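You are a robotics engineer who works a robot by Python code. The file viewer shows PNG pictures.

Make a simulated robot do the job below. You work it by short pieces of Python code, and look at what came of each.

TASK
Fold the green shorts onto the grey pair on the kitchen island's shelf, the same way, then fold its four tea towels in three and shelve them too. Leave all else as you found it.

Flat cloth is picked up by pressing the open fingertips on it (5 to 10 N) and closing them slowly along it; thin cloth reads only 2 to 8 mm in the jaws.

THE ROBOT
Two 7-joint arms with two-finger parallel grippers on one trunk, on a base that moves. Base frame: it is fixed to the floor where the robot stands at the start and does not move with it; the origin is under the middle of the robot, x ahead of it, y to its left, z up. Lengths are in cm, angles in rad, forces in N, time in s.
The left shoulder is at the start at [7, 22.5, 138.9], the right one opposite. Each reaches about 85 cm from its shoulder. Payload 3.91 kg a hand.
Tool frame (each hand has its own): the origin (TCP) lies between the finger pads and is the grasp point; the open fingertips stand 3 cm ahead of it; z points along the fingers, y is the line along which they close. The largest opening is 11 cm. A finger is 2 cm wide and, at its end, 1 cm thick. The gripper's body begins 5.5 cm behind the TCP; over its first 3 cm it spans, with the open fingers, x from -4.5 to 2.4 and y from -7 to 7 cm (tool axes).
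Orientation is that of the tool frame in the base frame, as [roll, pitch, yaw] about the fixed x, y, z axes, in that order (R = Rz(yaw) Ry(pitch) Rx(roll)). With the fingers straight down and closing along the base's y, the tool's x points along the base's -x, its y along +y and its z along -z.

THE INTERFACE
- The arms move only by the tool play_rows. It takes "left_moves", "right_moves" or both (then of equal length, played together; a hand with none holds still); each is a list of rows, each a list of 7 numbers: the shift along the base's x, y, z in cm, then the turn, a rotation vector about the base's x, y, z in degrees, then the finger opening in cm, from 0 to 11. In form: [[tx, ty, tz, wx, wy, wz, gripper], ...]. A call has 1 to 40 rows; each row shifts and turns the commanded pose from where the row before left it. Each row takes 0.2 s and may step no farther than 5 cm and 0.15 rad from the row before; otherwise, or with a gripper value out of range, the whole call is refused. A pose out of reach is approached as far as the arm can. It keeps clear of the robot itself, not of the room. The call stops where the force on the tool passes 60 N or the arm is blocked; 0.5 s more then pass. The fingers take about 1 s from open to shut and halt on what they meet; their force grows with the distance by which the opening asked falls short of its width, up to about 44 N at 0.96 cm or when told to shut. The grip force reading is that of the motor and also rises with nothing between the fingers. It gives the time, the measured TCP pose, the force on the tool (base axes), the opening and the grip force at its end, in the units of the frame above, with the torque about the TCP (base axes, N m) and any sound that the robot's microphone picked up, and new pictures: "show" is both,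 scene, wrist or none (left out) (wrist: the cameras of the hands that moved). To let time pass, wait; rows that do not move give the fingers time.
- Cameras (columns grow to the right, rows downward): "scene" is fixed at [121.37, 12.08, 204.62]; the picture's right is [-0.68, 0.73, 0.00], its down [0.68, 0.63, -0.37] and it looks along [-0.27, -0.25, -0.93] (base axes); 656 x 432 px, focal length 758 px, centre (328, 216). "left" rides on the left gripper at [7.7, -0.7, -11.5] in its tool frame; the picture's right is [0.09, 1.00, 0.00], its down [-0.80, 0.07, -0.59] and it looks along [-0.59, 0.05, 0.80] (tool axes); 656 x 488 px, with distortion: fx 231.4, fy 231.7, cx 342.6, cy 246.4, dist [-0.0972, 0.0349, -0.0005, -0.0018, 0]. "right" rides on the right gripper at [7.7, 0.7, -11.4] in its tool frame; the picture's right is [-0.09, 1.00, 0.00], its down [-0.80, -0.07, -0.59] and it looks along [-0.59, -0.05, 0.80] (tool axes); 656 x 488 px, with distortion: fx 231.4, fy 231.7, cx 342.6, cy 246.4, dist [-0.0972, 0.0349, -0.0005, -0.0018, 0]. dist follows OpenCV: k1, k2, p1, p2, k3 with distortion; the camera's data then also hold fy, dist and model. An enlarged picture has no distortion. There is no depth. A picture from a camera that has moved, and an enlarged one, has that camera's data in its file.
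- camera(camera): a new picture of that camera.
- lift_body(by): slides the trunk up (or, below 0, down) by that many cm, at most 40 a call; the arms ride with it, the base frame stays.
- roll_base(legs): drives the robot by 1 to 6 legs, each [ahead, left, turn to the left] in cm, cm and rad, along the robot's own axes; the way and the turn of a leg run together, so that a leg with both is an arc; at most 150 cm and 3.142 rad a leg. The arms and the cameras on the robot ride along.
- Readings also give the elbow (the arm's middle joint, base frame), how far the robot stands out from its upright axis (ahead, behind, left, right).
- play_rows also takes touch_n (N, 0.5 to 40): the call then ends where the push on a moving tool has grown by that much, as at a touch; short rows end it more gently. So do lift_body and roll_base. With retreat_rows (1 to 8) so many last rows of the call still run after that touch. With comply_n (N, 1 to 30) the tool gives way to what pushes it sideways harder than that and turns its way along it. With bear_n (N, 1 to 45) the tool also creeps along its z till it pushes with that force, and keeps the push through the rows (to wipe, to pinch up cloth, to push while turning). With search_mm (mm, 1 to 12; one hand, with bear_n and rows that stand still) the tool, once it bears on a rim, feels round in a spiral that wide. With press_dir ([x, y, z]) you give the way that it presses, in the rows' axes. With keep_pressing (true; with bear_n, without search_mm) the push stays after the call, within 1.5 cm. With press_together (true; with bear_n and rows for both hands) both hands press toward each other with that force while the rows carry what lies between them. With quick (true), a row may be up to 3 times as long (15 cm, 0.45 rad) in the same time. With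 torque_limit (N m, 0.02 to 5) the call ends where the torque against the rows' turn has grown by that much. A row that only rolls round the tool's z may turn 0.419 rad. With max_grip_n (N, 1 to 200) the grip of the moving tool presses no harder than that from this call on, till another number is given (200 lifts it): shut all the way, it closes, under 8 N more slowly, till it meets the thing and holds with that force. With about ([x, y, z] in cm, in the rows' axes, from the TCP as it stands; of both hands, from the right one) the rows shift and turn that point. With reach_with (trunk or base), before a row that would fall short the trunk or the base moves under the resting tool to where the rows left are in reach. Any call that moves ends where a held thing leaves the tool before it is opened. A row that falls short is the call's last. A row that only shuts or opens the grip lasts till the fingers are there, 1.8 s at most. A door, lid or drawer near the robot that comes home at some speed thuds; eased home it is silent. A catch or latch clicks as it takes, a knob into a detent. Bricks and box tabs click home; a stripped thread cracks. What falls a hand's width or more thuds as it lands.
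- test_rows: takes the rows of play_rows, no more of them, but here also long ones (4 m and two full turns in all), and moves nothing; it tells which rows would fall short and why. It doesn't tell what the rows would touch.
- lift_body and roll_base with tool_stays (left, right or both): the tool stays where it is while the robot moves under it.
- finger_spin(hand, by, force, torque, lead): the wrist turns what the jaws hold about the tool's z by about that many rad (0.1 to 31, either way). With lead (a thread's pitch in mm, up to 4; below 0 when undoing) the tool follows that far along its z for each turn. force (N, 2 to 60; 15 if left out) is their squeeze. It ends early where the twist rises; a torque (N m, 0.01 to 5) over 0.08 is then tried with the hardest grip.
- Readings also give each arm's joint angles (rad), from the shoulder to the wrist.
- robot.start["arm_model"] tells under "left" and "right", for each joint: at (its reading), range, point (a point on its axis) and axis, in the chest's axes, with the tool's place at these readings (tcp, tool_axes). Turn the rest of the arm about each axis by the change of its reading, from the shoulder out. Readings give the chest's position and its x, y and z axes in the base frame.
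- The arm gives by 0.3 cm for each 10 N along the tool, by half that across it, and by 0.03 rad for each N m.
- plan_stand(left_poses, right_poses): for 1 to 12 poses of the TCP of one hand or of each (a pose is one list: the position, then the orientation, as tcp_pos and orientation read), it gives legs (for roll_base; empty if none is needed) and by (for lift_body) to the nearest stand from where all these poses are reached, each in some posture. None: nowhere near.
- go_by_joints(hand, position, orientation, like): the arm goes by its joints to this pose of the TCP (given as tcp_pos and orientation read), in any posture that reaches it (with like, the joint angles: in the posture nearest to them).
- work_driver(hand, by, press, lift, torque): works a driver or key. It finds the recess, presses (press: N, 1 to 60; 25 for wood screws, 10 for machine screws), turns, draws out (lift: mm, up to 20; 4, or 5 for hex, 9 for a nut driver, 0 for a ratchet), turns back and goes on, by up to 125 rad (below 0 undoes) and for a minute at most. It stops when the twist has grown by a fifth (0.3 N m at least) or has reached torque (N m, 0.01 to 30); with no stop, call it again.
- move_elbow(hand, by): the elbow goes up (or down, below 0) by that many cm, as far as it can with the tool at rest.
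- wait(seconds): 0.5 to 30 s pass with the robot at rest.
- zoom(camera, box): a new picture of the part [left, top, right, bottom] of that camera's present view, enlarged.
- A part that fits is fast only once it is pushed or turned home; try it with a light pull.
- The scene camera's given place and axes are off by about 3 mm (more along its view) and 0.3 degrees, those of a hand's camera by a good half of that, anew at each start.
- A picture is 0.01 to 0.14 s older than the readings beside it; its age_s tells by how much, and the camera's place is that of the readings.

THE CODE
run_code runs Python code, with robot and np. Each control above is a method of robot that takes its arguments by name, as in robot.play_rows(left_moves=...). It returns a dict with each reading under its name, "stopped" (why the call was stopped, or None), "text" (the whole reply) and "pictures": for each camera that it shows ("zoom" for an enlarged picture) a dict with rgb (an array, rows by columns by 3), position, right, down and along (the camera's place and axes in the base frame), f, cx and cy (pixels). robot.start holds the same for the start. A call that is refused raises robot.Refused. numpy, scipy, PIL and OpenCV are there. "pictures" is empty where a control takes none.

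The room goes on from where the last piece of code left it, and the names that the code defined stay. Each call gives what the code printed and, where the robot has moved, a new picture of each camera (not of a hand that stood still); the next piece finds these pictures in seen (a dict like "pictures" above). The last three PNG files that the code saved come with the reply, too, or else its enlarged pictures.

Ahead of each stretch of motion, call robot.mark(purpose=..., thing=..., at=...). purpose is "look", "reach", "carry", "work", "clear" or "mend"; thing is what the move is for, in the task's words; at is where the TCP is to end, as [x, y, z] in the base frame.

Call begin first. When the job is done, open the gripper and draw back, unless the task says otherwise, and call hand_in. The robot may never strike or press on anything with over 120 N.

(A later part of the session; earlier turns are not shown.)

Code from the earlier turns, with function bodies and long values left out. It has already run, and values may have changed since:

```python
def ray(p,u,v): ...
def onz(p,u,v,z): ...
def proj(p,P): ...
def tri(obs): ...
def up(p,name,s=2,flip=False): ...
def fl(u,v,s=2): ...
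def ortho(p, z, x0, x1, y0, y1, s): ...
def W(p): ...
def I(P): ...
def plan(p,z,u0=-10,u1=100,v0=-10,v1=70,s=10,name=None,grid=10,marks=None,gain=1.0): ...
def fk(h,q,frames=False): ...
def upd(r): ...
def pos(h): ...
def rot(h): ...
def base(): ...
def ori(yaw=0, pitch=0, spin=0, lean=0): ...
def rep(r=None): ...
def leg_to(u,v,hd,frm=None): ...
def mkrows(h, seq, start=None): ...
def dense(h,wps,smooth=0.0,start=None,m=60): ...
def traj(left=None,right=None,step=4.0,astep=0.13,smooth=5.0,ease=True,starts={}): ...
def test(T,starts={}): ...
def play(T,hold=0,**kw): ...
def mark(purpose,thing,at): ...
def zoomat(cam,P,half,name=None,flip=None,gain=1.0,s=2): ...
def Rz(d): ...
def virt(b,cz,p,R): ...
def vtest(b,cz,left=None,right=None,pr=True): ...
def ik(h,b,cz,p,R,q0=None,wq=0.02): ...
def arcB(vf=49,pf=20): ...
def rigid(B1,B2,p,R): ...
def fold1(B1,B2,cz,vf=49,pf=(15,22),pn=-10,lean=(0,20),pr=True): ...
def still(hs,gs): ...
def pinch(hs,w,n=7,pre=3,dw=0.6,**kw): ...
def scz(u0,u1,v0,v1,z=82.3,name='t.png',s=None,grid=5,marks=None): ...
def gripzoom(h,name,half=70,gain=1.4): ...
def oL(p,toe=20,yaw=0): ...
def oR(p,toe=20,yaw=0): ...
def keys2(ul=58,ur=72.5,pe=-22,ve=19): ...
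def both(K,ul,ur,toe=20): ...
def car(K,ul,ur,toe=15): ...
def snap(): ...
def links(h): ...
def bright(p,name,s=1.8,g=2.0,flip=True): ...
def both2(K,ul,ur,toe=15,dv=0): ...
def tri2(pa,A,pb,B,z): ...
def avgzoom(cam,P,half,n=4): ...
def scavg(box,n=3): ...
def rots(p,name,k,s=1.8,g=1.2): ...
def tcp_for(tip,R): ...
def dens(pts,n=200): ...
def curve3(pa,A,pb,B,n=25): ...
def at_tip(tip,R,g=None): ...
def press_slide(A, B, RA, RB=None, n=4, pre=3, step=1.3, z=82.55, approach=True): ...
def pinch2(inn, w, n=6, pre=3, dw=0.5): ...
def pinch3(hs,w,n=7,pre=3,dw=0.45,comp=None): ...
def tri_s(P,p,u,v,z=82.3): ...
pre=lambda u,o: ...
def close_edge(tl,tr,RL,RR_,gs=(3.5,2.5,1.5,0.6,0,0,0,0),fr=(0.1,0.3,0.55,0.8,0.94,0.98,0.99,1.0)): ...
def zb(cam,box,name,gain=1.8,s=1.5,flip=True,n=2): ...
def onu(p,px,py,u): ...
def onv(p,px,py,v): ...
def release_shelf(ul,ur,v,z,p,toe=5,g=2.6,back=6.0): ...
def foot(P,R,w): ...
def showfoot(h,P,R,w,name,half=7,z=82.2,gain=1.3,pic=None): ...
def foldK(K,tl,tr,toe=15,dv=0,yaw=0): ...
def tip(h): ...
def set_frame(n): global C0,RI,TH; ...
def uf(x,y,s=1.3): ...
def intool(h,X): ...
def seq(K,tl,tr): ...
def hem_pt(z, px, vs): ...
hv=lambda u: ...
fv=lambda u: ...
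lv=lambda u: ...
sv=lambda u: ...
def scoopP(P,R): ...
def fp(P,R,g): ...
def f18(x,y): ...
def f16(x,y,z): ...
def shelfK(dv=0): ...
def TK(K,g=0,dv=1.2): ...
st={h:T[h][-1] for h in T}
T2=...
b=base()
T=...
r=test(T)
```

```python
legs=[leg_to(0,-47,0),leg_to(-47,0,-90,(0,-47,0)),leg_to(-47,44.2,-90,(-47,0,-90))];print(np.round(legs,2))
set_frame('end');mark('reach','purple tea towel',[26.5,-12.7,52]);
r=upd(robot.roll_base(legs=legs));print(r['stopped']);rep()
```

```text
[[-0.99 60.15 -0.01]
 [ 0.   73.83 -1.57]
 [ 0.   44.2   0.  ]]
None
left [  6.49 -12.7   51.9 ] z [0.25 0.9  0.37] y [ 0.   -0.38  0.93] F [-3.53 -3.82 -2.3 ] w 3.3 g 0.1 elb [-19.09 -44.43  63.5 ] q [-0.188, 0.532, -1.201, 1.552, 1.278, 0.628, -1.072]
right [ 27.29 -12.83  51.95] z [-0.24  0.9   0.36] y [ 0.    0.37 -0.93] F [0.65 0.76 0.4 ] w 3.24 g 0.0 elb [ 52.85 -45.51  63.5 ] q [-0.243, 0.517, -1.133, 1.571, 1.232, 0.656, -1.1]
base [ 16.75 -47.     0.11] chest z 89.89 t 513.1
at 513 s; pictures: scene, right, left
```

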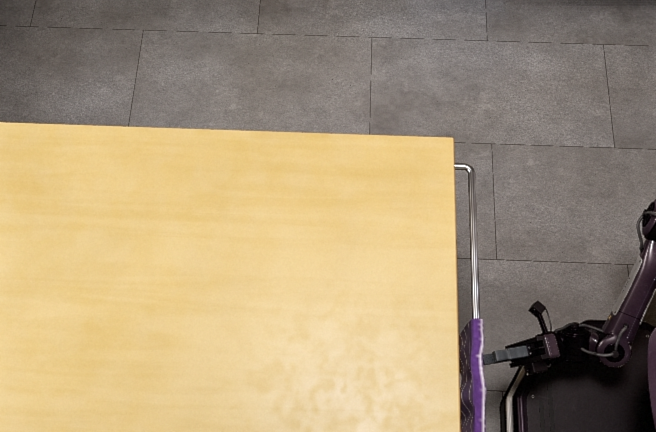

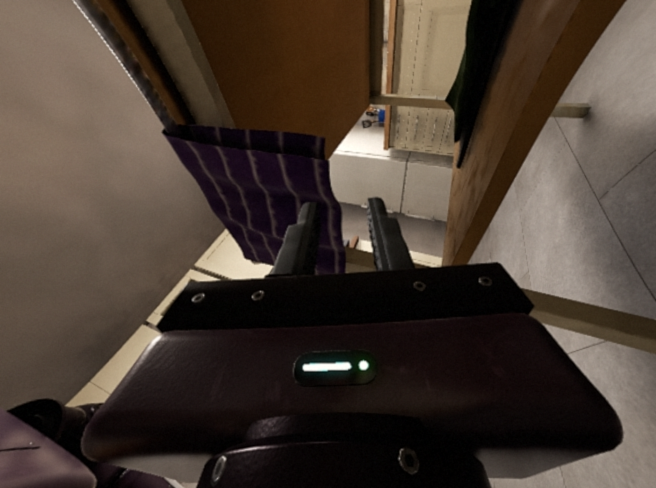

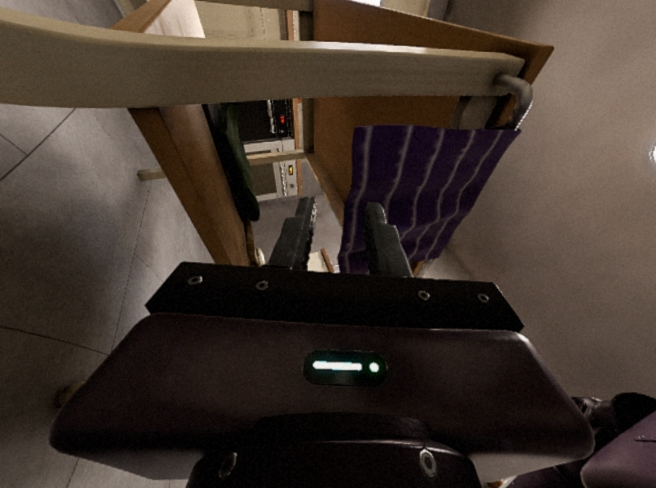

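```python
zl=zb('left',[300,90,540,280],'a.png',gain=2.2,s=1.6,flip=False,n=3)
zr=zb('right',[140,90,380,280],'b.png',gain=2.4,s=1.6,flip=False,n=3)
print(zl['rgb'].shape,zr['rgb'].shape)
```

```text
(489, 656, 3) (489, 656, 3)
at 513 s; pictures: a.png, b.png
```

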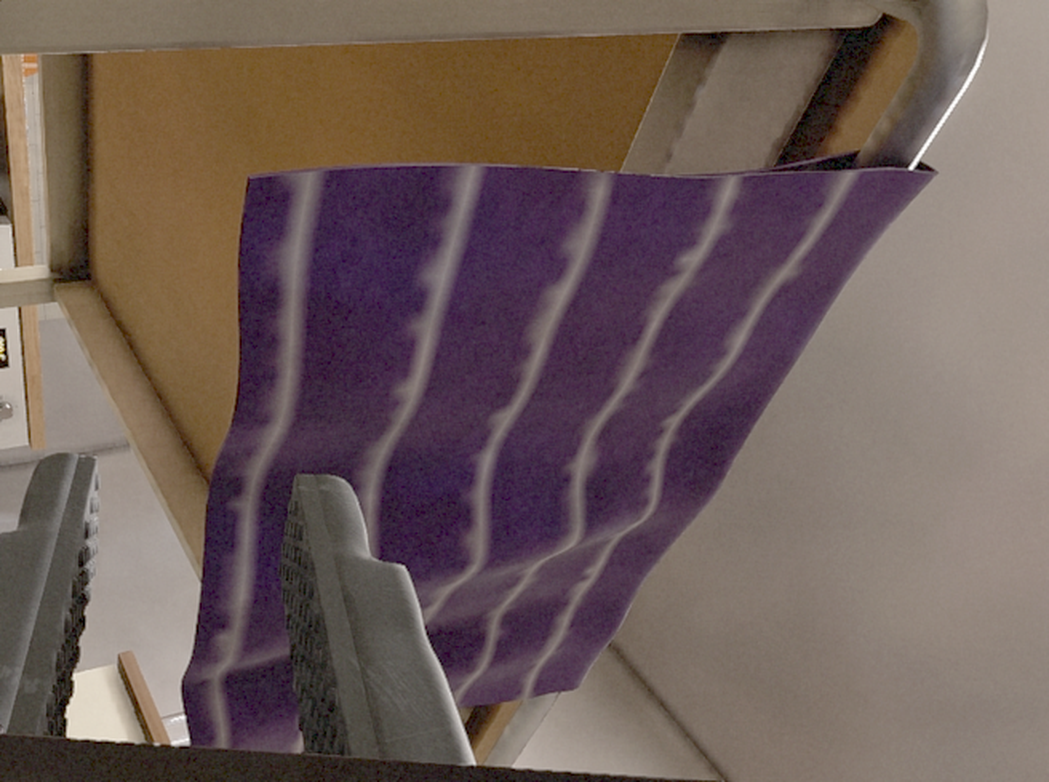

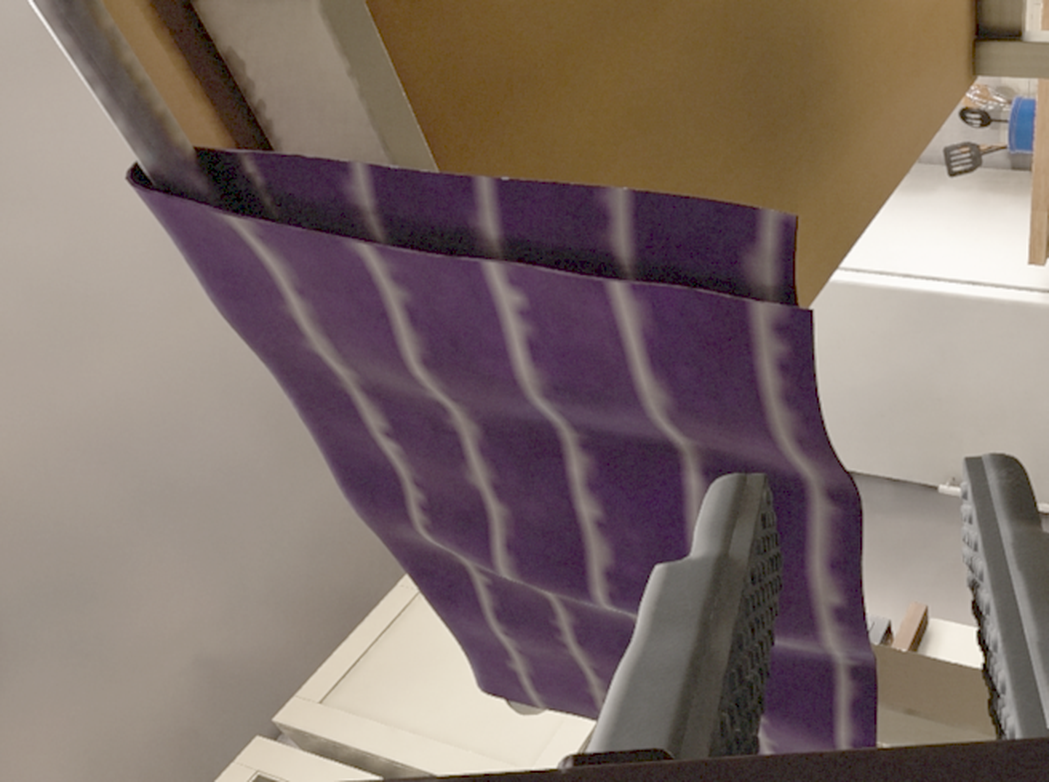

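```python
q=lambda x,y:((x+.5)/1.6-.5,(y+.5)/1.6-.5)
def T2c(a,b):
    X,e=tri([(zl,*q(*a)),(zr,*q(*b))]);return I(X).round(2),e
print('top left',T2c((935,175),(483,690)));print('top right',T2c((578,688),(130,175)))
print('kinks',T2c((183,685),(850,472)),T2c((228,432),(877,660)),T2c((218,680),(812,475)),T2c((275,430),(843,660)))
print('left hem corner',[onv(zl,*q(248,178),v).round(2) for v in (-5,-4.5,-4,-3.5,-3)])
print('left hem 2',[onv(zl,*q(240,290),v).round(2) for v in (-5,-4.5,-4,-3.5,-3)])
print('right hem corner',[onv(zr,*q(813,310),v).round(2) for v in (-5.5,-5,-4.5,-4,-3.5)])
print('right hem 2',[onv(zr,*q(820,400),v).round(2) for v in (-5.5,-5,-4.5,-4,-3.5)])
print('right inner corner',[onv(zr,*q(797,214),v).round(2) for v in (-3.5,-3,-2.5,-2)])
```

```text
top left (array([ 5.16, -4.72, 76.42]), [0.07, 0.07])
top right (array([28.72, -4.86, 76.19]), [0.08, 0.08])
kinks (array([21.9 , -3.75, 56.12]), [0.12, 0.12]) (array([11.78, -2.43, 56.92]), [0.16, 0.16]) (array([21.74, -4.  , 57.28]), [0.03, 0.03]) (array([11.69, -2.77, 58.19]), [0.2, 0.2])
left hem corner [array([ 3.61, -5.  , 55.51]), array([ 3.84, -4.5 , 55.75]), array([ 4.08, -4.  , 55.99]), array([ 4.31, -3.5 , 56.23]), array([ 4.54, -3.  , 56.48])]
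left hem 2 [array([ 5.92, -5.  , 55.64]), array([ 6.23, -4.5 , 55.89]), array([ 6.53, -4.  , 56.13]), array([ 6.84, -3.5 , 56.38]), array([ 7.15, -3.  , 56.63])]
right hem corner [array([27.69, -5.5 , 55.82]), array([27.37, -5.  , 56.07]), array([27.06, -4.5 , 56.33]), array([26.74, -4.  , 56.58]), array([26.43, -3.5 , 56.83])]
right hem 2 [array([25.43, -5.5 , 55.96]), array([25.04, -5.  , 56.22]), array([24.65, -4.5 , 56.47]), array([24.27, -4.  , 56.73]), array([23.88, -3.5 , 56.99])]
right inner corner [array([28.69, -3.5 , 56.9 ]), array([28.44, -3.  , 57.16]), array([28.19, -2.5 , 57.41]), array([27.94, -2.  , 57.67])]
at 513 s; pictures: none, as the robot has not moved
```

```python
zl0,zr0=zl,zr
RL,RR=oL(138,14),oR(138,14)
tl=np.array([7.0,-3.0,58.0]);tr=np.array([25.6,-5.0,57.7])
T=traj(left=[at_tip(tl-4.5*RL[:,2],RL,3.3)],right=[at_tip(tr-4.5*RR[:,2],RR,3.3)],step=3);r=test(T)
if 'every' in r['text']:
    mark('reach','purple tea towel: outer hem',tcp_for(tr,RR))
    play(T);rep()
    zl=zb('left',[290,80,530,270],'a.png',gain=2.2,s=1.6,flip=False,n=3)
    zr=zb('right',[150,80,390,270],'b.png',gain=2.4,s=1.6,flip=False,n=3)
```

```text
TEST every row is in reach
left [ 5.29 -7.86 52.58] z [0.24 0.65 0.72] y [ 0.01 -0.74  0.67] F [-4.13 -5.15 -2.4 ] w 3.3 g 0.1 elb [ -7.56 -43.24  60.1 ] q [-0.161, 0.108, -0.621, 1.096, 1.162, 1.374, -0.883]
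right [27.45 -9.85 52.3 ] z [-0.24  0.65  0.72] y [-0.    0.74 -0.67] F [ 1.91 -0.84  0.8 ] w 3.24 g 0.0 elb [ 40.78 -44.54  60.2 ] q [-0.209, 0.08, -0.609, 1.112, 1.162, 1.419, -0.902]
base [ 16.76 -47.01   0.11] chest z 89.9 t 514.8
at 515 s; pictures: scene, right, left, a.png, b.png
```

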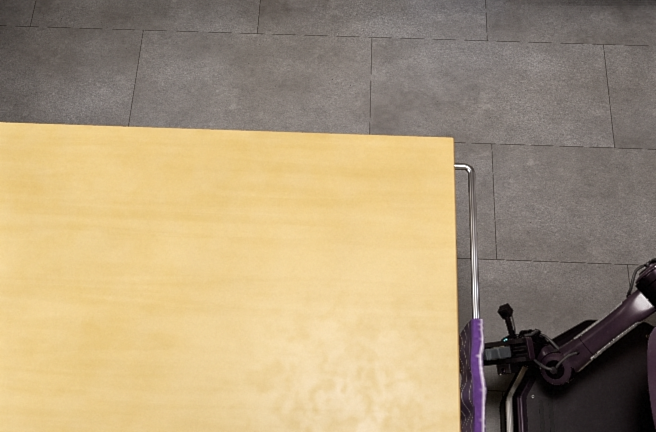

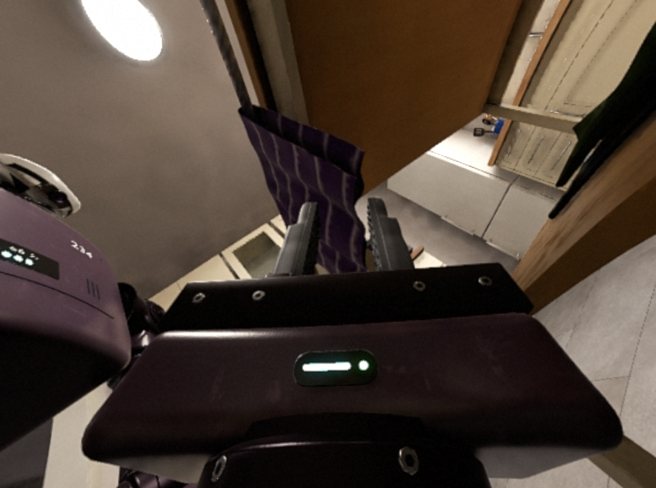

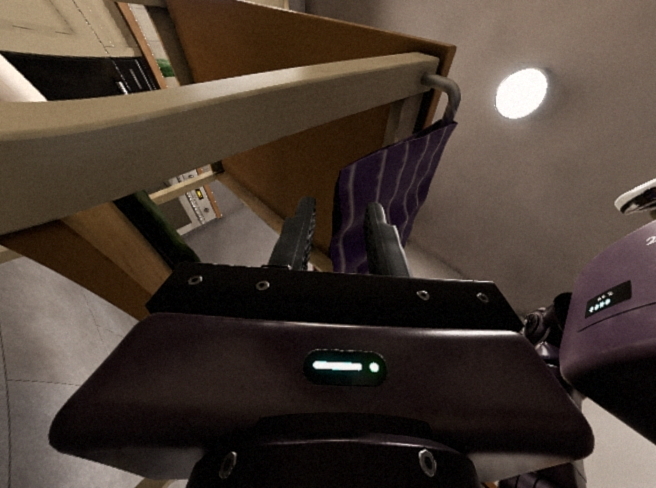

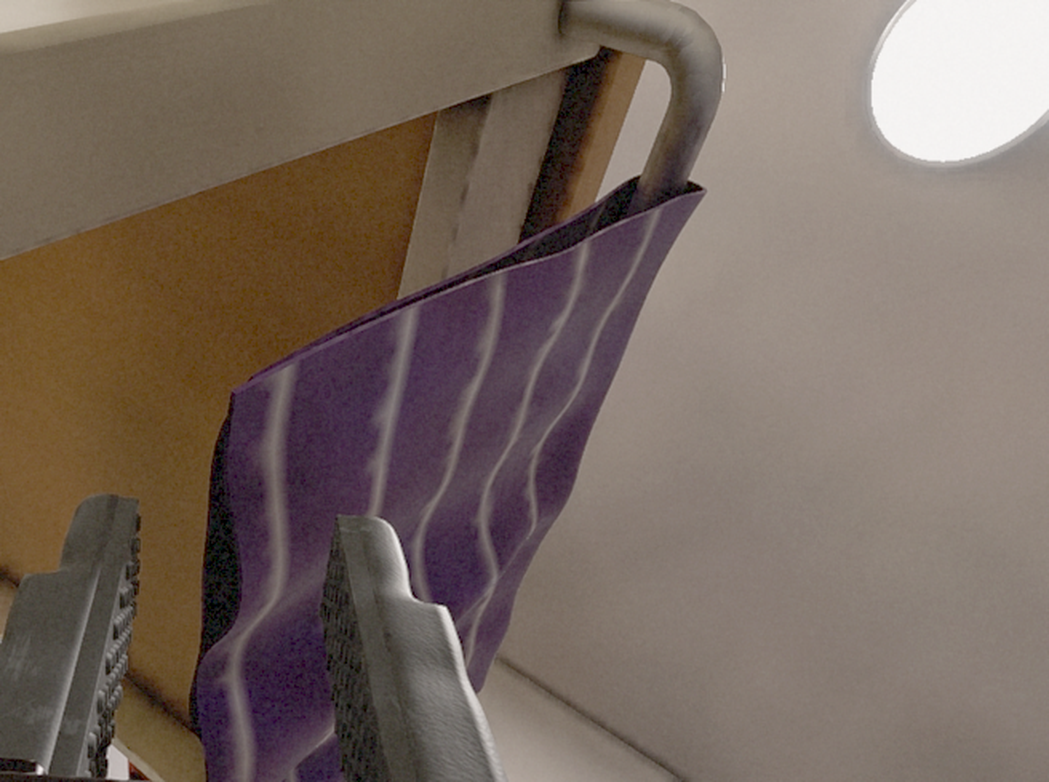

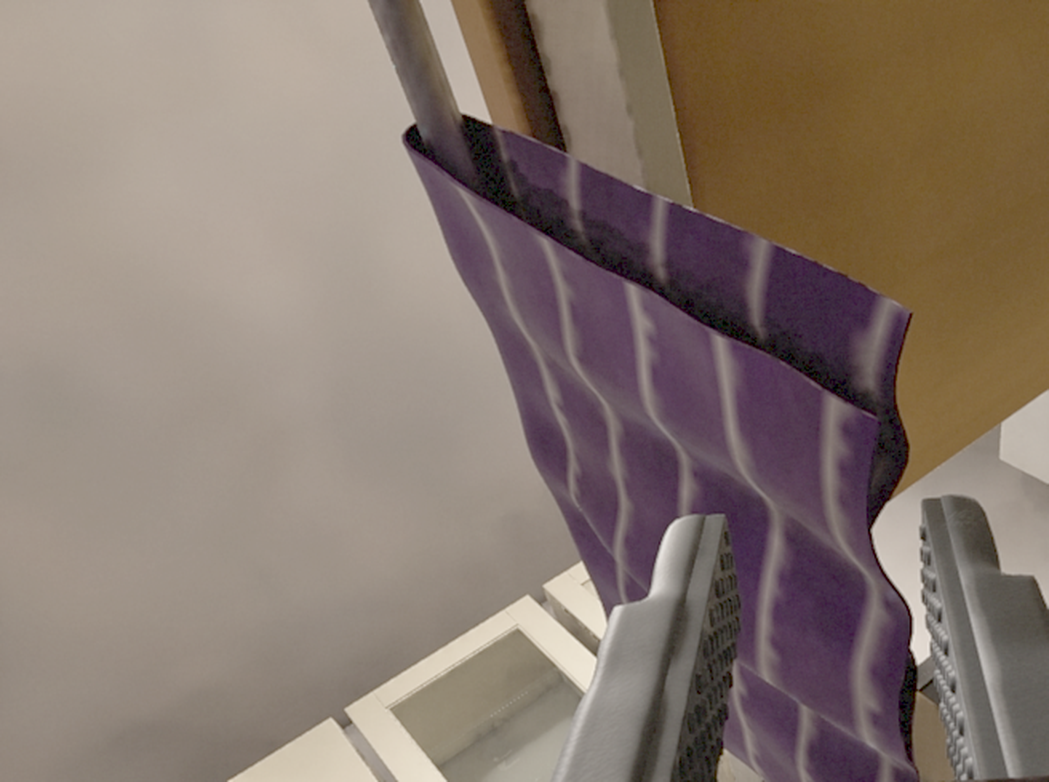

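```python
def T2(p0,a,p1,b):
    X,e=tri([(p0,*q(*a)),(p1,*q(*b))]);return I(X).round(2),e
print('L outer corner',T2(zl0,(248,178),zl,(233,393)))
print('L stripe1 end',T2(zl0,(308,171),zl,(287,368)))
print('L stripe2 end',T2(zl0,(468,166),zl,(410,307)))
print('R outer corner',T2(zr0,(813,310),zr,(877,419)))
print('R stripe1',T2(zr0,(765,302),zr,(835,397)))
print('R inner corner',T2(zr0,(797,214),zr,(911,313)))
print('R inner stripe1',T2(zr0,(772,210),zr,(887,298)))
# hem curves by epipolar matching
def curve(p0,C0_,p1,C1_):
    C1d=np.array([np.interp(np.linspace(0,len(C1_)-1,300),np.arange(len(C1_)),np.array(C1_)[:,i]) for i in range(2)]).T
    for a in C0_:
        best=min(((sum(tri([(p0,*q(*a)),(p1,*q(*b))])[1]),tuple(b)) for b in C1d[::3]),key=lambda t:t[0])
        print(a,np.round(best[1]),T2(p0,a,p1,best[1]))
for v in (-4,-3.5,-3,-2.5,-2,-1.5):
    print(v,'outer',[onv(zl,*q(*a),v).round(1).tolist() for a in [(232,430),(233,490),(241,560),(235,625),(203,660)]],'inner',[onv(zl,*q(*a),v).round(1).tolist() for a in [(215,450),(205,530),(200,620)]])
for v in (-4,-3.5,-3,-2.5,-2,-1.5):
    print(v,'outer0',[onv(zl0,*q(*a),v).round(1).tolist() for a in [(243,220),(239,290),(237,370),(230,428),(210,480)]])
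```

```text
L outer corner (array([ 3.86, -4.42, 55.8 ]), [0.03, 0.03])
L stripe1 end (array([ 3.73, -4.63, 57.01]), [0.02, 0.02])
L stripe2 end (array([ 3.89, -4.57, 60.93]), [0.05, 0.05])
R outer corner (array([27.16, -4.66, 56.24]), [0.0, 0.0])
R stripe1 (array([27.28, -4.77, 57.35]), [0.01, 0.01])
R inner corner (array([28.08, -2.38, 57.46]), [0.04, 0.04])
R inner stripe1 (array([28.21, -2.46, 58.06]), [0.0, 0.0])
-4 outer [[5.1, -4.0, 56.4], [6.6, -4.0, 56.6], [8.9, -4.0, 57.1], [11.1, -4.0, 57.1], [11.6, -4.0, 56.0]] inner [[5.3, -4.0, 55.9], [7.2, -4.0, 55.8], [10.0, -4.0, 55.8]]
-3.5 outer [[5.6, -3.5, 56.9], [7.2, -3.5, 57.1], [9.6, -3.5, 57.7], [11.9, -3.5, 57.7], [12.4, -3.5, 56.6]] inner [[5.9, -3.5, 56.5], [7.9, -3.5, 56.3], [10.8, -3.5, 56.3]]
-3 outer [[6.1, -3.0, 57.5], [7.8, -3.0, 57.7], [10.3, -3.0, 58.3], [12.8, -3.0, 58.3], [13.3, -3.0, 57.1]] inner [[6.4, -3.0, 57.0], [8.5, -3.0, 56.9], [11.5, -3.0, 56.9]]
-2.5 outer [[6.6, -2.5, 58.1], [8.4, -2.5, 58.3], [11.0, -2.5, 58.9], [13.6, -2.5, 58.9], [14.1, -2.5, 57.7]] inner [[6.9, -2.5, 57.6], [9.2, -2.5, 57.4], [12.3, -2.5, 57.4]]
-2 outer [[7.2, -2.0, 58.7], [9.0, -2.0, 58.9], [11.8, -2.0, 59.5], [14.4, -2.0, 59.5], [15.0, -2.0, 58.2]] inner [[7.5, -2.0, 58.1], [9.8, -2.0, 58.0], [13.1, -2.0, 58.0]]
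-1.5 outer [[7.7, -1.5, 59.2], [9.6, -1.5, 59.5], [12.5, -1.5, 60.1], [15.3, -1.5, 60.2], [15.9, -1.5, 58.8]] inner [[8.0, -1.5, 58.7], [10.4, -1.5, 58.5], [13.9, -1.5, 58.5]]
-4 outer0 [[4.9, -4.0, 56.0], [6.5, -4.0, 56.1], [8.6, -4.0, 56.3], [10.4, -4.0, 56.4], [12.1, -4.0, 56.0]]
-3.5 outer0 [[5.2, -3.5, 56.2], [6.8, -3.5, 56.4], [9.0, -3.5, 56.6], [10.8, -3.5, 56.6], [12.5, -3.5, 56.2]]
-3 outer0 [[5.5, -3.0, 56.5], [7.1, -3.0, 56.6], [9.4, -3.0, 56.8], [11.2, -3.0, 56.9], [13.0, -3.0, 56.4]]
-2.5 outer0 [[5.7, -2.5, 56.7], [7.4, -2.5, 56.8], [9.8, -2.5, 57.1], [11.6, -2.5, 57.1], [13.5, -2.5, 56.7]]
-2 outer0 [[6.0, -2.0, 57.0], [7.8, -2.0, 57.1], [10.1, -2.0, 57.3], [12.1, -2.0, 57.4], [13.9, -2.0, 56.9]]
-1.5 outer0 [[6.2, -1.5, 57.2], [8.1, -1.5, 57.3], [10.5, -1.5, 57.6], [12.5, -1.5, 57.6], [14.4, -1.5, 57.2]]
at 515 s; pictures: none, as the robot has not moved
```

```python
tl=np.array([6.2,-4.6,57.45]);tr=np.array([24.9,-4.8,57.85])
T=traj(left=[at_tip(tl,RL,3.6)],right=[at_tip(tr,RR,3.6)],step=1.6);r=test(T)
if 'every' in r['text']:
    play(T)
    zl=zb('left',[280,110,440,260],'a.png',gain=2.2,s=1.3,flip=False,n=2)
    zr=zb('right',[250,110,410,260],'b.png',gain=2.4,s=1.3,flip=False,n=2);rep()
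```

```text
TEST every row is in reach
left [ 5.49 -6.54 55.29] z [0.24 0.65 0.72] y [-0.01 -0.74  0.67] F [-3.1  -4.71 -3.3 ] w 3.6 g 0.2 elb [-10.52 -42.55  60.4 ] q [-0.133, 0.215, -0.75, 1.222, 1.178, 1.213, -0.932]
right [25.66 -6.75 55.69] z [-0.24  0.65  0.72] y [-0.    0.74 -0.67] F [ 1.92  1.78 -1.2 ] w 3.54 g 0.0 elb [ 43.56 -42.05  60.2 ] q [-0.12, 0.183, -0.803, 1.22, 1.182, 1.196, -0.998]
base [ 16.77 -47.     0.11] chest z 89.9 t 516.2
at 516 s; pictures: scene, right, left, a.png, b.png
```

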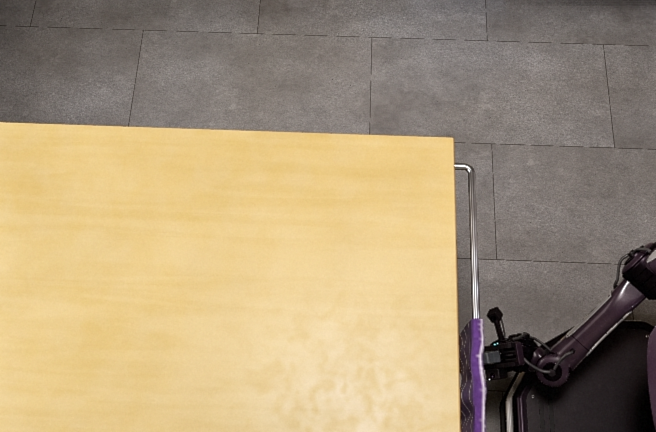

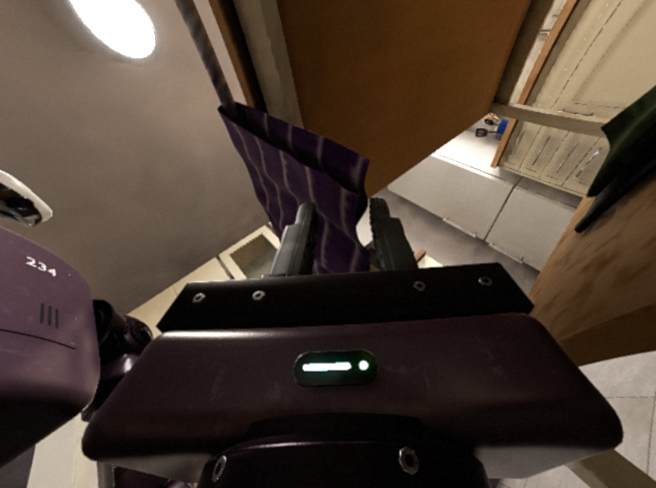

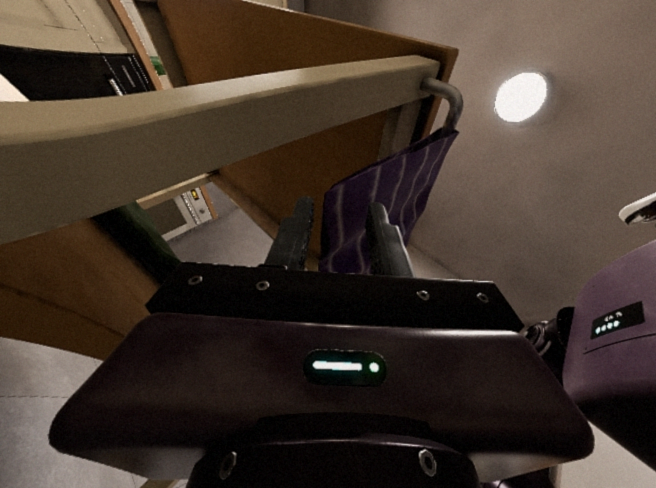

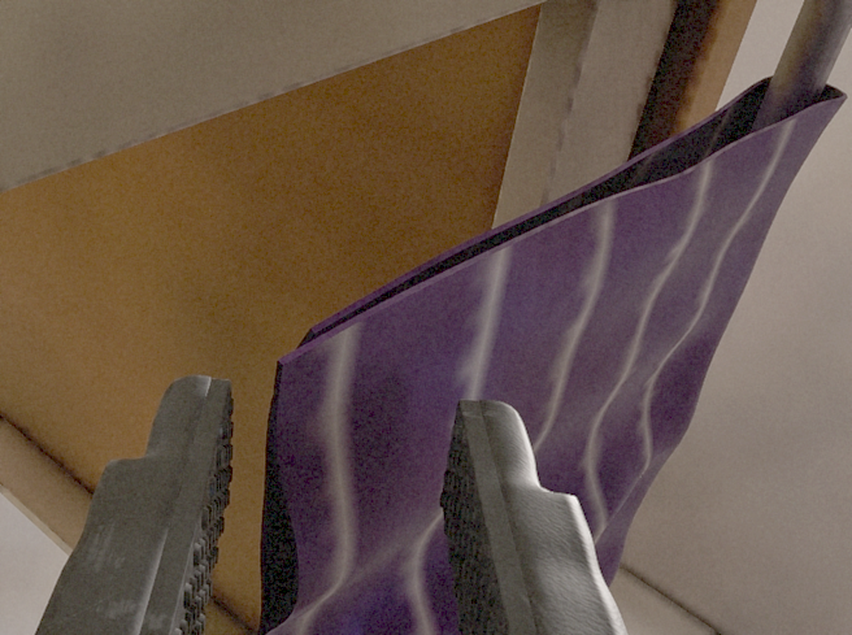

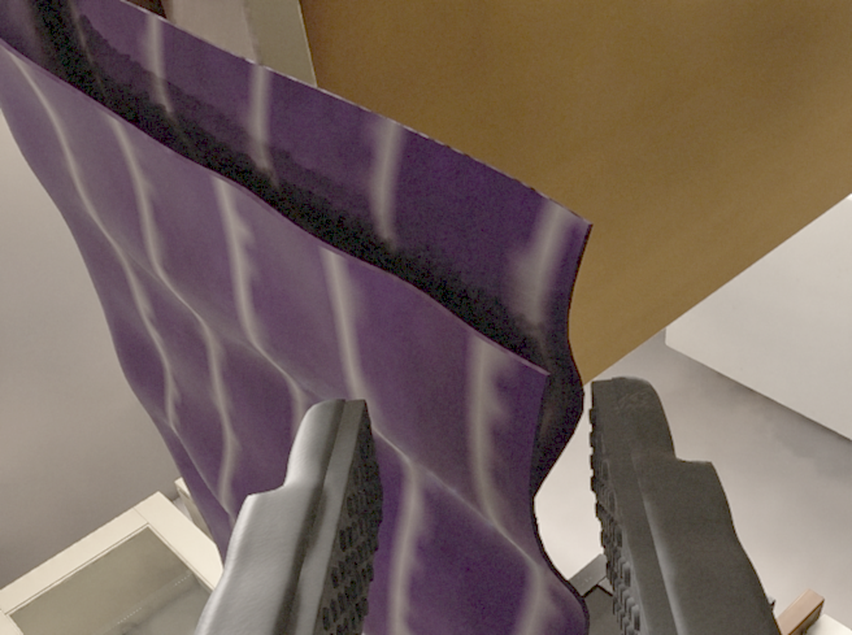

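```python
q13=lambda x,y:((x+.5)/1.3-.5,(y+.5)/1.3-.5)
print([onv(zl,*q13(311,329),v).round(1).tolist() for v in (-4,-3.5,-3,-2.5)],'outer',onv(zl,*q13(279,362),-4.42).round(2))
print([onv(zl,*q13(*a),-3.2).round(1).tolist() for a in [(270,420),(265,500),(262,600)]])
r=play({h:[(pos(h),rot(h),g) for g in (2.4,1.2,0,0,0,0,0)] for h in ('left','right')});rep()
zl=zb('left',[280,110,440,260],'a.png',gain=2.2,s=1.3,flip=False,n=2)
zr=zb('right',[250,110,410,260],'b.png',gain=2.4,s=1.3,flip=False,n=2)
```

```text
[[4.0, -4.0, 56.9], [4.5, -3.5, 57.4], [5.1, -3.0, 58.0], [5.6, -2.5, 58.5]] outer [ 3.83 -4.42 55.8 ]
[[6.4, -3.2, 56.9], [8.3, -3.2, 56.8], [11.5, -3.2, 56.8]]
left [ 5.48 -6.59 55.32] z [0.24 0.65 0.72] y [-0.01 -0.74  0.67] F [-3.98 -4.36 -3.  ] w 0.18 g 43.9 elb [-10.38 -42.54  60.4 ] q [-0.133, 0.209, -0.745, 1.218, 1.18, 1.222, -0.929]
right [25.64 -6.82 55.65] z [-0.24  0.65  0.72] y [-0.    0.74 -0.67] F [ 1.66  0.56 -0.9 ] w 0.22 g 9.3 elb [ 43.64 -42.12  60.2 ] q [-0.122, 0.187, -0.806, 1.223, 1.182, 1.19, -1.002]
base [ 16.76 -47.01   0.11] chest z 89.9 t 527.7
at 528 s; pictures: scene, right, left, a.png, b.png
```

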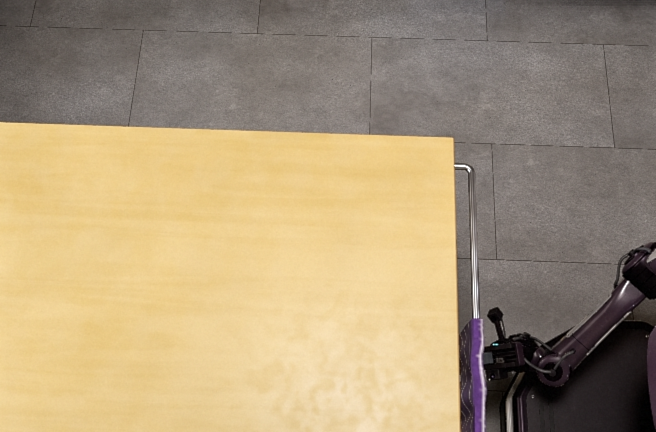

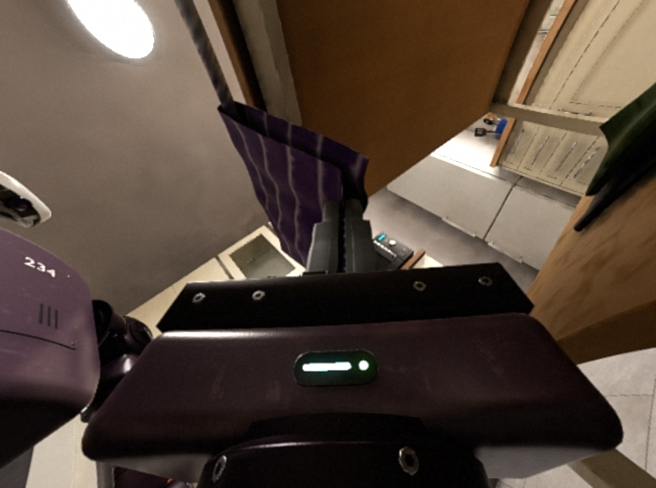

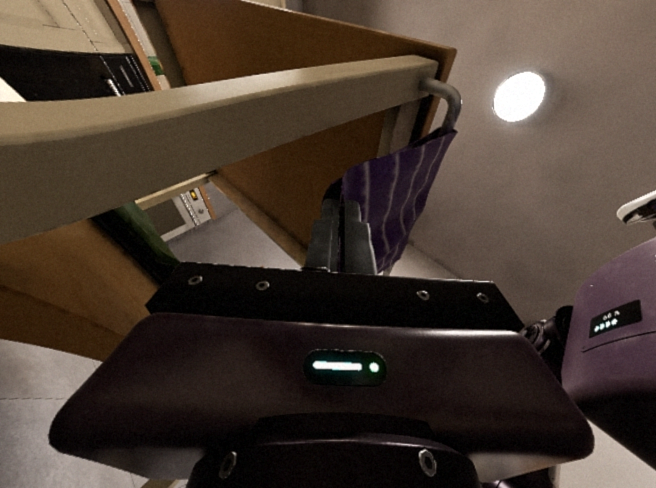

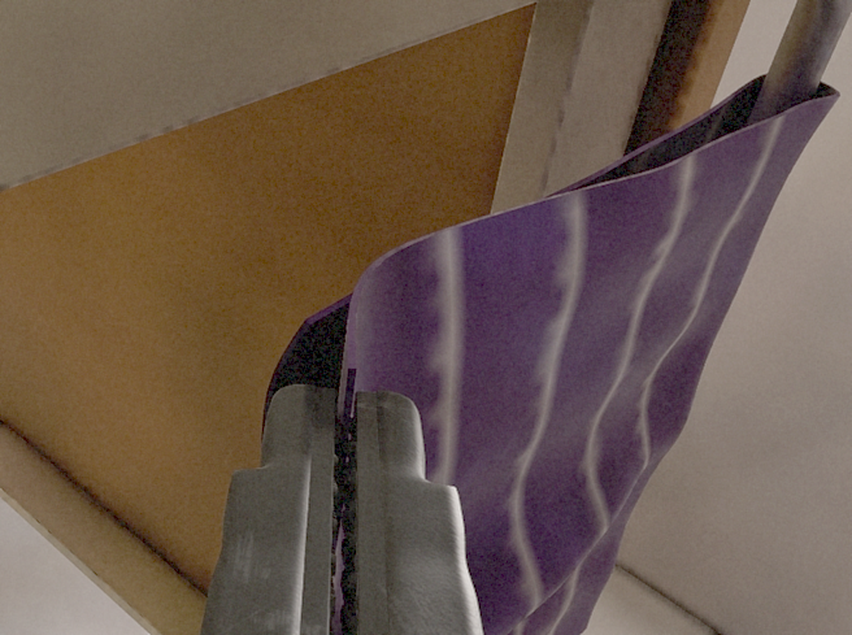

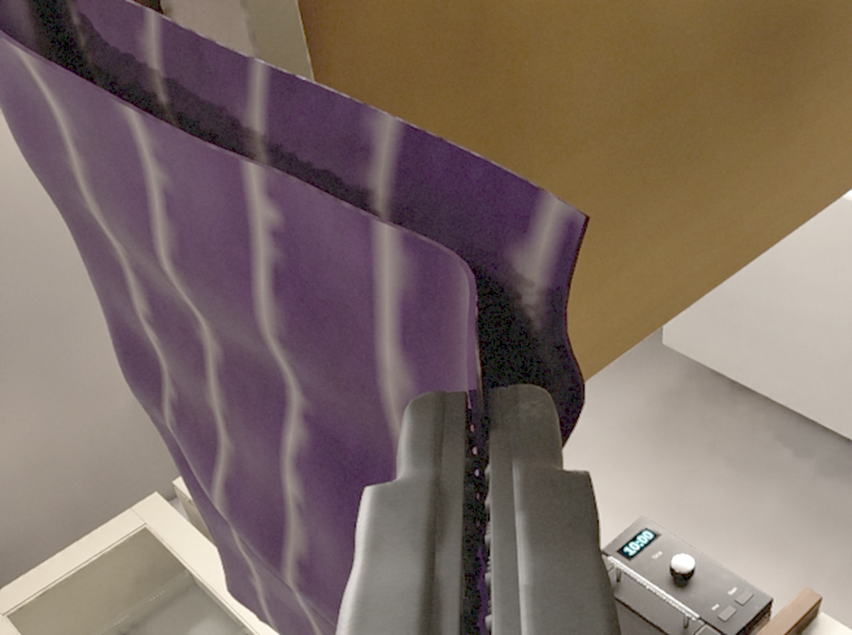

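```python
tl,tr=6.2,24.9
T=traj(**seq([(-7.5,58.6,122,14),(-9.5,60.5,105,14)],tl,tr),step=3);r=test(T)
if 'every' in r['text']:
    mark('carry','purple tea towel off the rail',[25.6,-12.3,99.5])
    play(T);rep()
    r=upd(robot.lift_body(by=39));print(r['stopped']);rep()
```

```text
TEST every row is in reach
left [  5.38 -12.21  59.68] z [0.24 0.94 0.25] y [ 0.   -0.26  0.97] F [-2.14 -5.28 -2.4 ] w 0.18 g 44.0 elb [-24.34 -47.18  67.6 ] q [-0.347, 0.74, -1.059, 2.03, 1.049, 0.428, -1.325]
right [ 25.69 -12.23  59.81] z [-0.25  0.94  0.25] y [ 0.    0.26 -0.97] F [1.07 0.79 0.7 ] w 0.2 g 9.0 elb [ 56.75 -46.47  66.2 ] q [-0.311, 0.668, -1.112, 2.012, 1.045, 0.419, -1.391]
base [ 16.76 -47.01   0.11] chest z 89.9 t 530.1
None
left [  5.43 -12.13  98.66] z [0.24 0.94 0.25] y [ 0.   -0.26  0.97] F [-3.55 -4.46 -3.1 ] w 0.18 g 44.3 elb [-24.44 -46.83 106.6 ] q [-0.332, 0.744, -1.079, 2.028, 1.063, 0.421, -1.321]
right [ 25.73 -12.15  98.72] z [-0.25  0.94  0.25] y [ 0.    0.26 -0.97] F [-0.29  0.12 -1.4 ] w 0.2 g 8.5 elb [ 56.86 -46.04 105.1 ] q [-0.293, 0.674, -1.131, 2.009, 1.065, 0.412, -1.382]
base [ 16.76 -47.01   0.11] chest z 128.86 t 535.3
at 535 s; pictures: scene, right, left
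```

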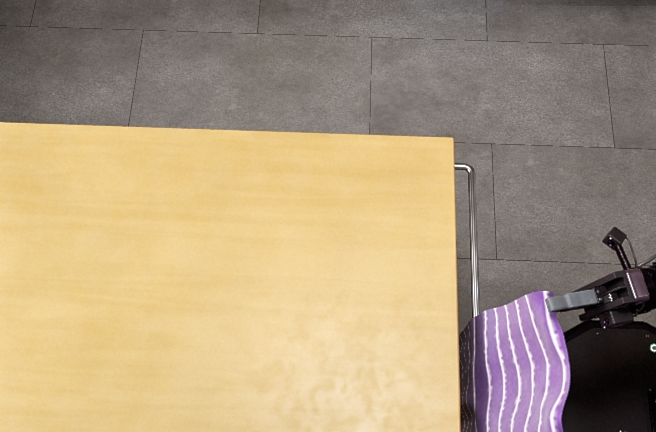

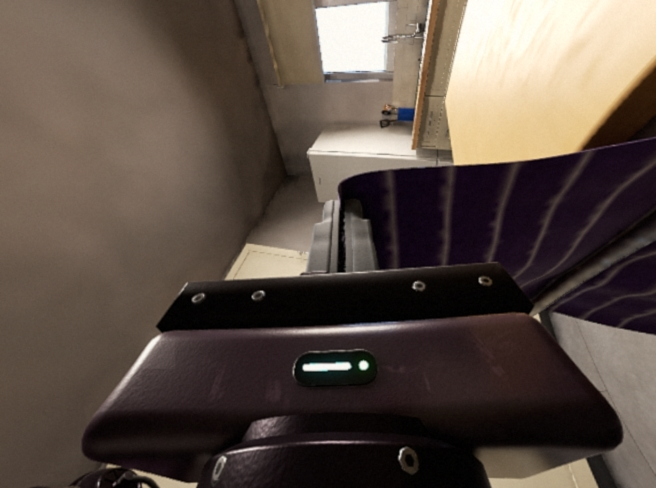

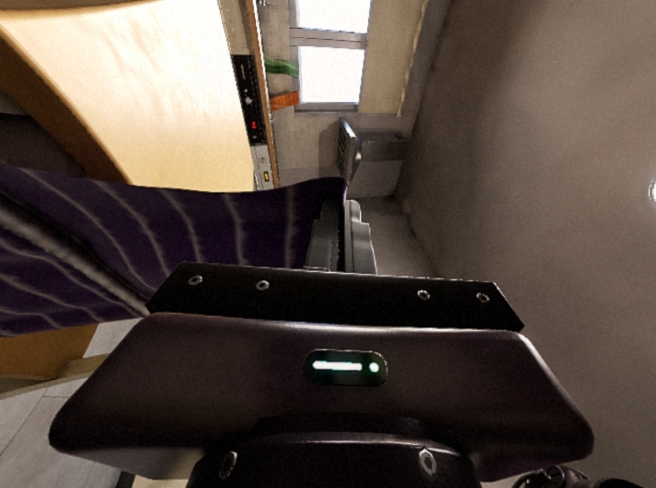

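```python
mark('carry','purple tea towel onto the top',[36.8,26.8,127.6])
r=upd(robot.roll_base(legs=[leg_to(28,-36,0)]));print(r['stopped']);rep()
c=(tip('left')[0]+tip('right')[0])/2;c=26.9;tl,tr=c-9.4,c+9.4
K=[(10,101.5,70,14),(12,103,37,16),(17,113,22,16),(24,123,25,14),(28,125,27,14)]
T=traj(**seq(K,tl,tr),step=4,smooth=4);r=test(T)
if 'every' in r['text']:
    play(T);rep()
```

```text
None
left [16.78 -1.09 98.72] z [0.24 0.94 0.25] y [ 0.   -0.26  0.97] F [-2.51 -4.17 -1.4 ] w 0.18 g 43.7 elb [-13.19 -35.66 106.6 ] q [-0.332, 0.744, -1.079, 2.032, 1.063, 0.421, -1.323]
right [37.08 -1.14 98.78] z [-0.24  0.94  0.25] y [ 0.    0.26 -0.97] F [-0.56 -0.97 -1.1 ] w 0.2 g 9.3 elb [ 68.13 -35.15 105.1 ] q [-0.293, 0.675, -1.133, 2.011, 1.065, 0.412, -1.384]
base [ 28.38 -35.93   0.34] chest z 128.86 t 537.5
TEST every row is in reach
left [ 16.82  26.63 127.52] z [ 0.24  0.44 -0.86] y [-0.    0.89  0.45] F [-1.35 -1.74  1.3 ] w 0.18 g 44.0 elb [ -8.    -6.96 144.  ] q [2.192, 0.539, -1.813, 1.415, -1.23, 0.304, 0.913]
right [ 36.99  26.63 127.52] z [-0.25  0.44 -0.86] y [ 0.   -0.89 -0.45] F [-0.51 -0.75 -2.3 ] w 0.2 g 9.1 elb [ 63.    -6.05 144.2 ] q [2.178, 0.483, -1.792, 1.396, -1.232, 0.29, 0.955]
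base [ 28.38 -35.93   0.34] chest z 128.86 t 544.2
at 544 s; pictures: scene, right, left
```

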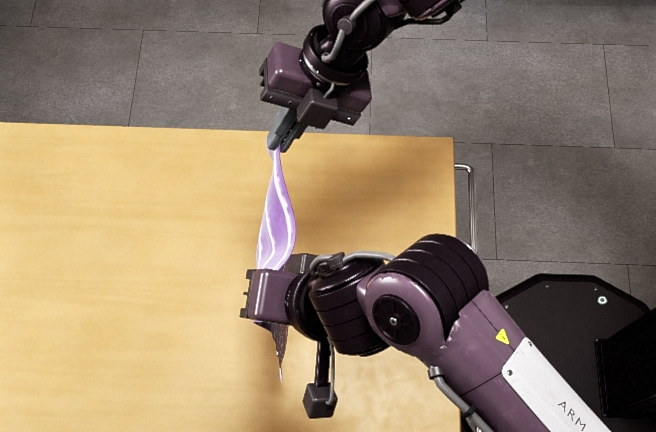

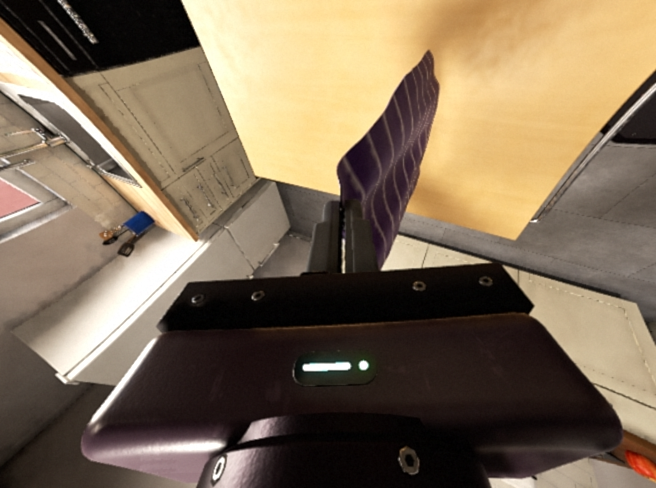

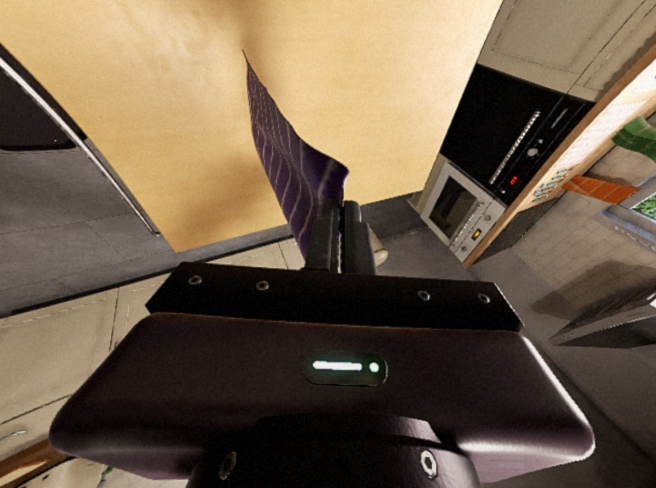

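```python
pl=robot.camera(camera='left')['pictures']['left'];pr_=robot.camera(camera='right')['pictures']['right'];ps=robot.camera(camera='scene')['pictures']['scene']
X,e=tri([(pl,243.5,50),(ps,282,383)]);print('LB',I(X).round(2),e)
for z in (83,84,85): print(z,I(onz(pl,243.5,50,z)).round(1),I(onz(pr_,430,50,z)).round(1),I(onz(ps,282,383,z)).round(1))
zb('left',[190,20,370,200],'a.png',gain=1.4,s=1.2,flip=False,n=1);zb('right',[320,20,500,200],'b.png',gain=1.4,s=1.2,flip=False,n=1);zb('scene',[230,300,350,400],'c.png',gain=1.2,s=1.2,flip=False,n=1);
```

```text
LB [14.65 28.03 88.19] [0.12, 0.12]
83 [15.4 28.7 83. ] [38.3 30.7 83. ] [15.6 28.4 83. ]
84 [15.2 28.6 84. ] [38.5 30.5 84. ] [15.4 28.3 84. ]
85 [15.1 28.5 85. ] [38.7 30.3 85. ] [15.3 28.2 85. ]
at 548 s; pictures: a.png, b.png, c.png
```

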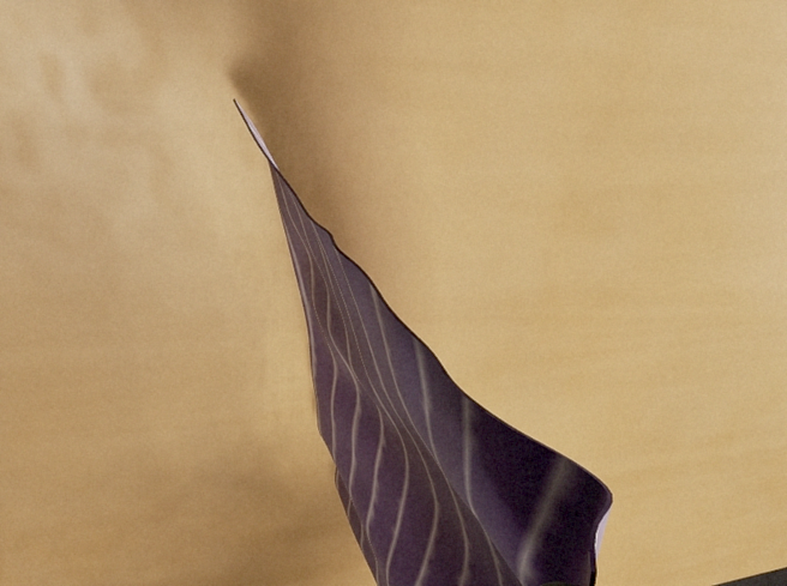

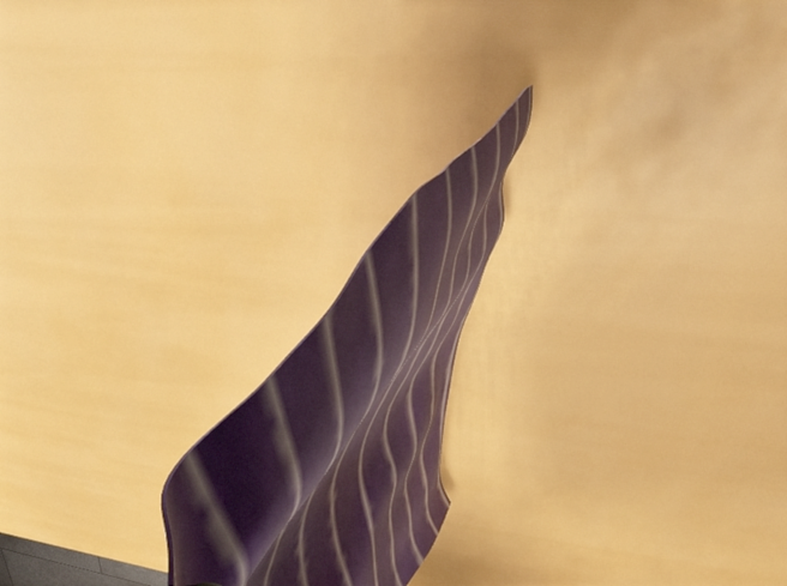

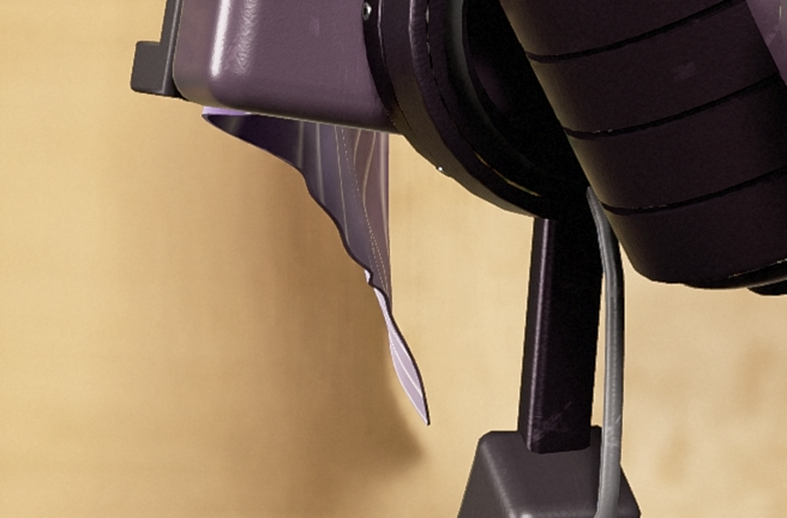

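```python
K=[(27.6,124.6,26,14),(25.5,121.5,25,14),(20.5,115,20,14),(10,106.5,12,14),(1.2,102.5,3,14)]
T=traj(**seq(K,tl,tr),step=3,smooth=3);r=test(T)
if 'every' in r['text']:
    mark('work','purple tea towel: lay it out',T['right'][-1][0])
    play(T);rep()
    pl=robot.camera(camera='left')['pictures']['left'];pr_=robot.camera(camera='right')['pictures']['right']
    plan(pl,82.2,5,50,0,40,20,name='a.png',grid=5,gain=1.4);plan(pr_,82.2,5,50,0,40,20,name='b.png',grid=5,gain=1.4)
    scz(5,50,0,40,z=82.2,name='t.png',s=20);
```

```text
TEST every row is in reach
left [ 16.79   1.02 105.53] z [ 0.25  0.05 -0.97] y [-0.    1.    0.05] F [ 0.45 -1.17  0.1 ] w 0.18 g 43.4 elb [-16.63  -9.98 135.2 ] q [1.915, 0.902, -1.857, 2.297, -1.164, 0.138, 1.405]
right [ 37.06   1.02 105.48] z [-0.24  0.05 -0.97] y [-0.   -1.   -0.05] F [-0.34 -0.24 -0.5 ] w 0.2 g 9.0 elb [ 70.92  -7.55 135.5 ] q [1.892, 0.799, -1.827, 2.271, -1.162, 0.124, 1.489]
base [ 28.38 -35.93   0.34] chest z 128.91 t 551.8
at 552 s; pictures: scene, right, left, a.png, b.png, t.png
```

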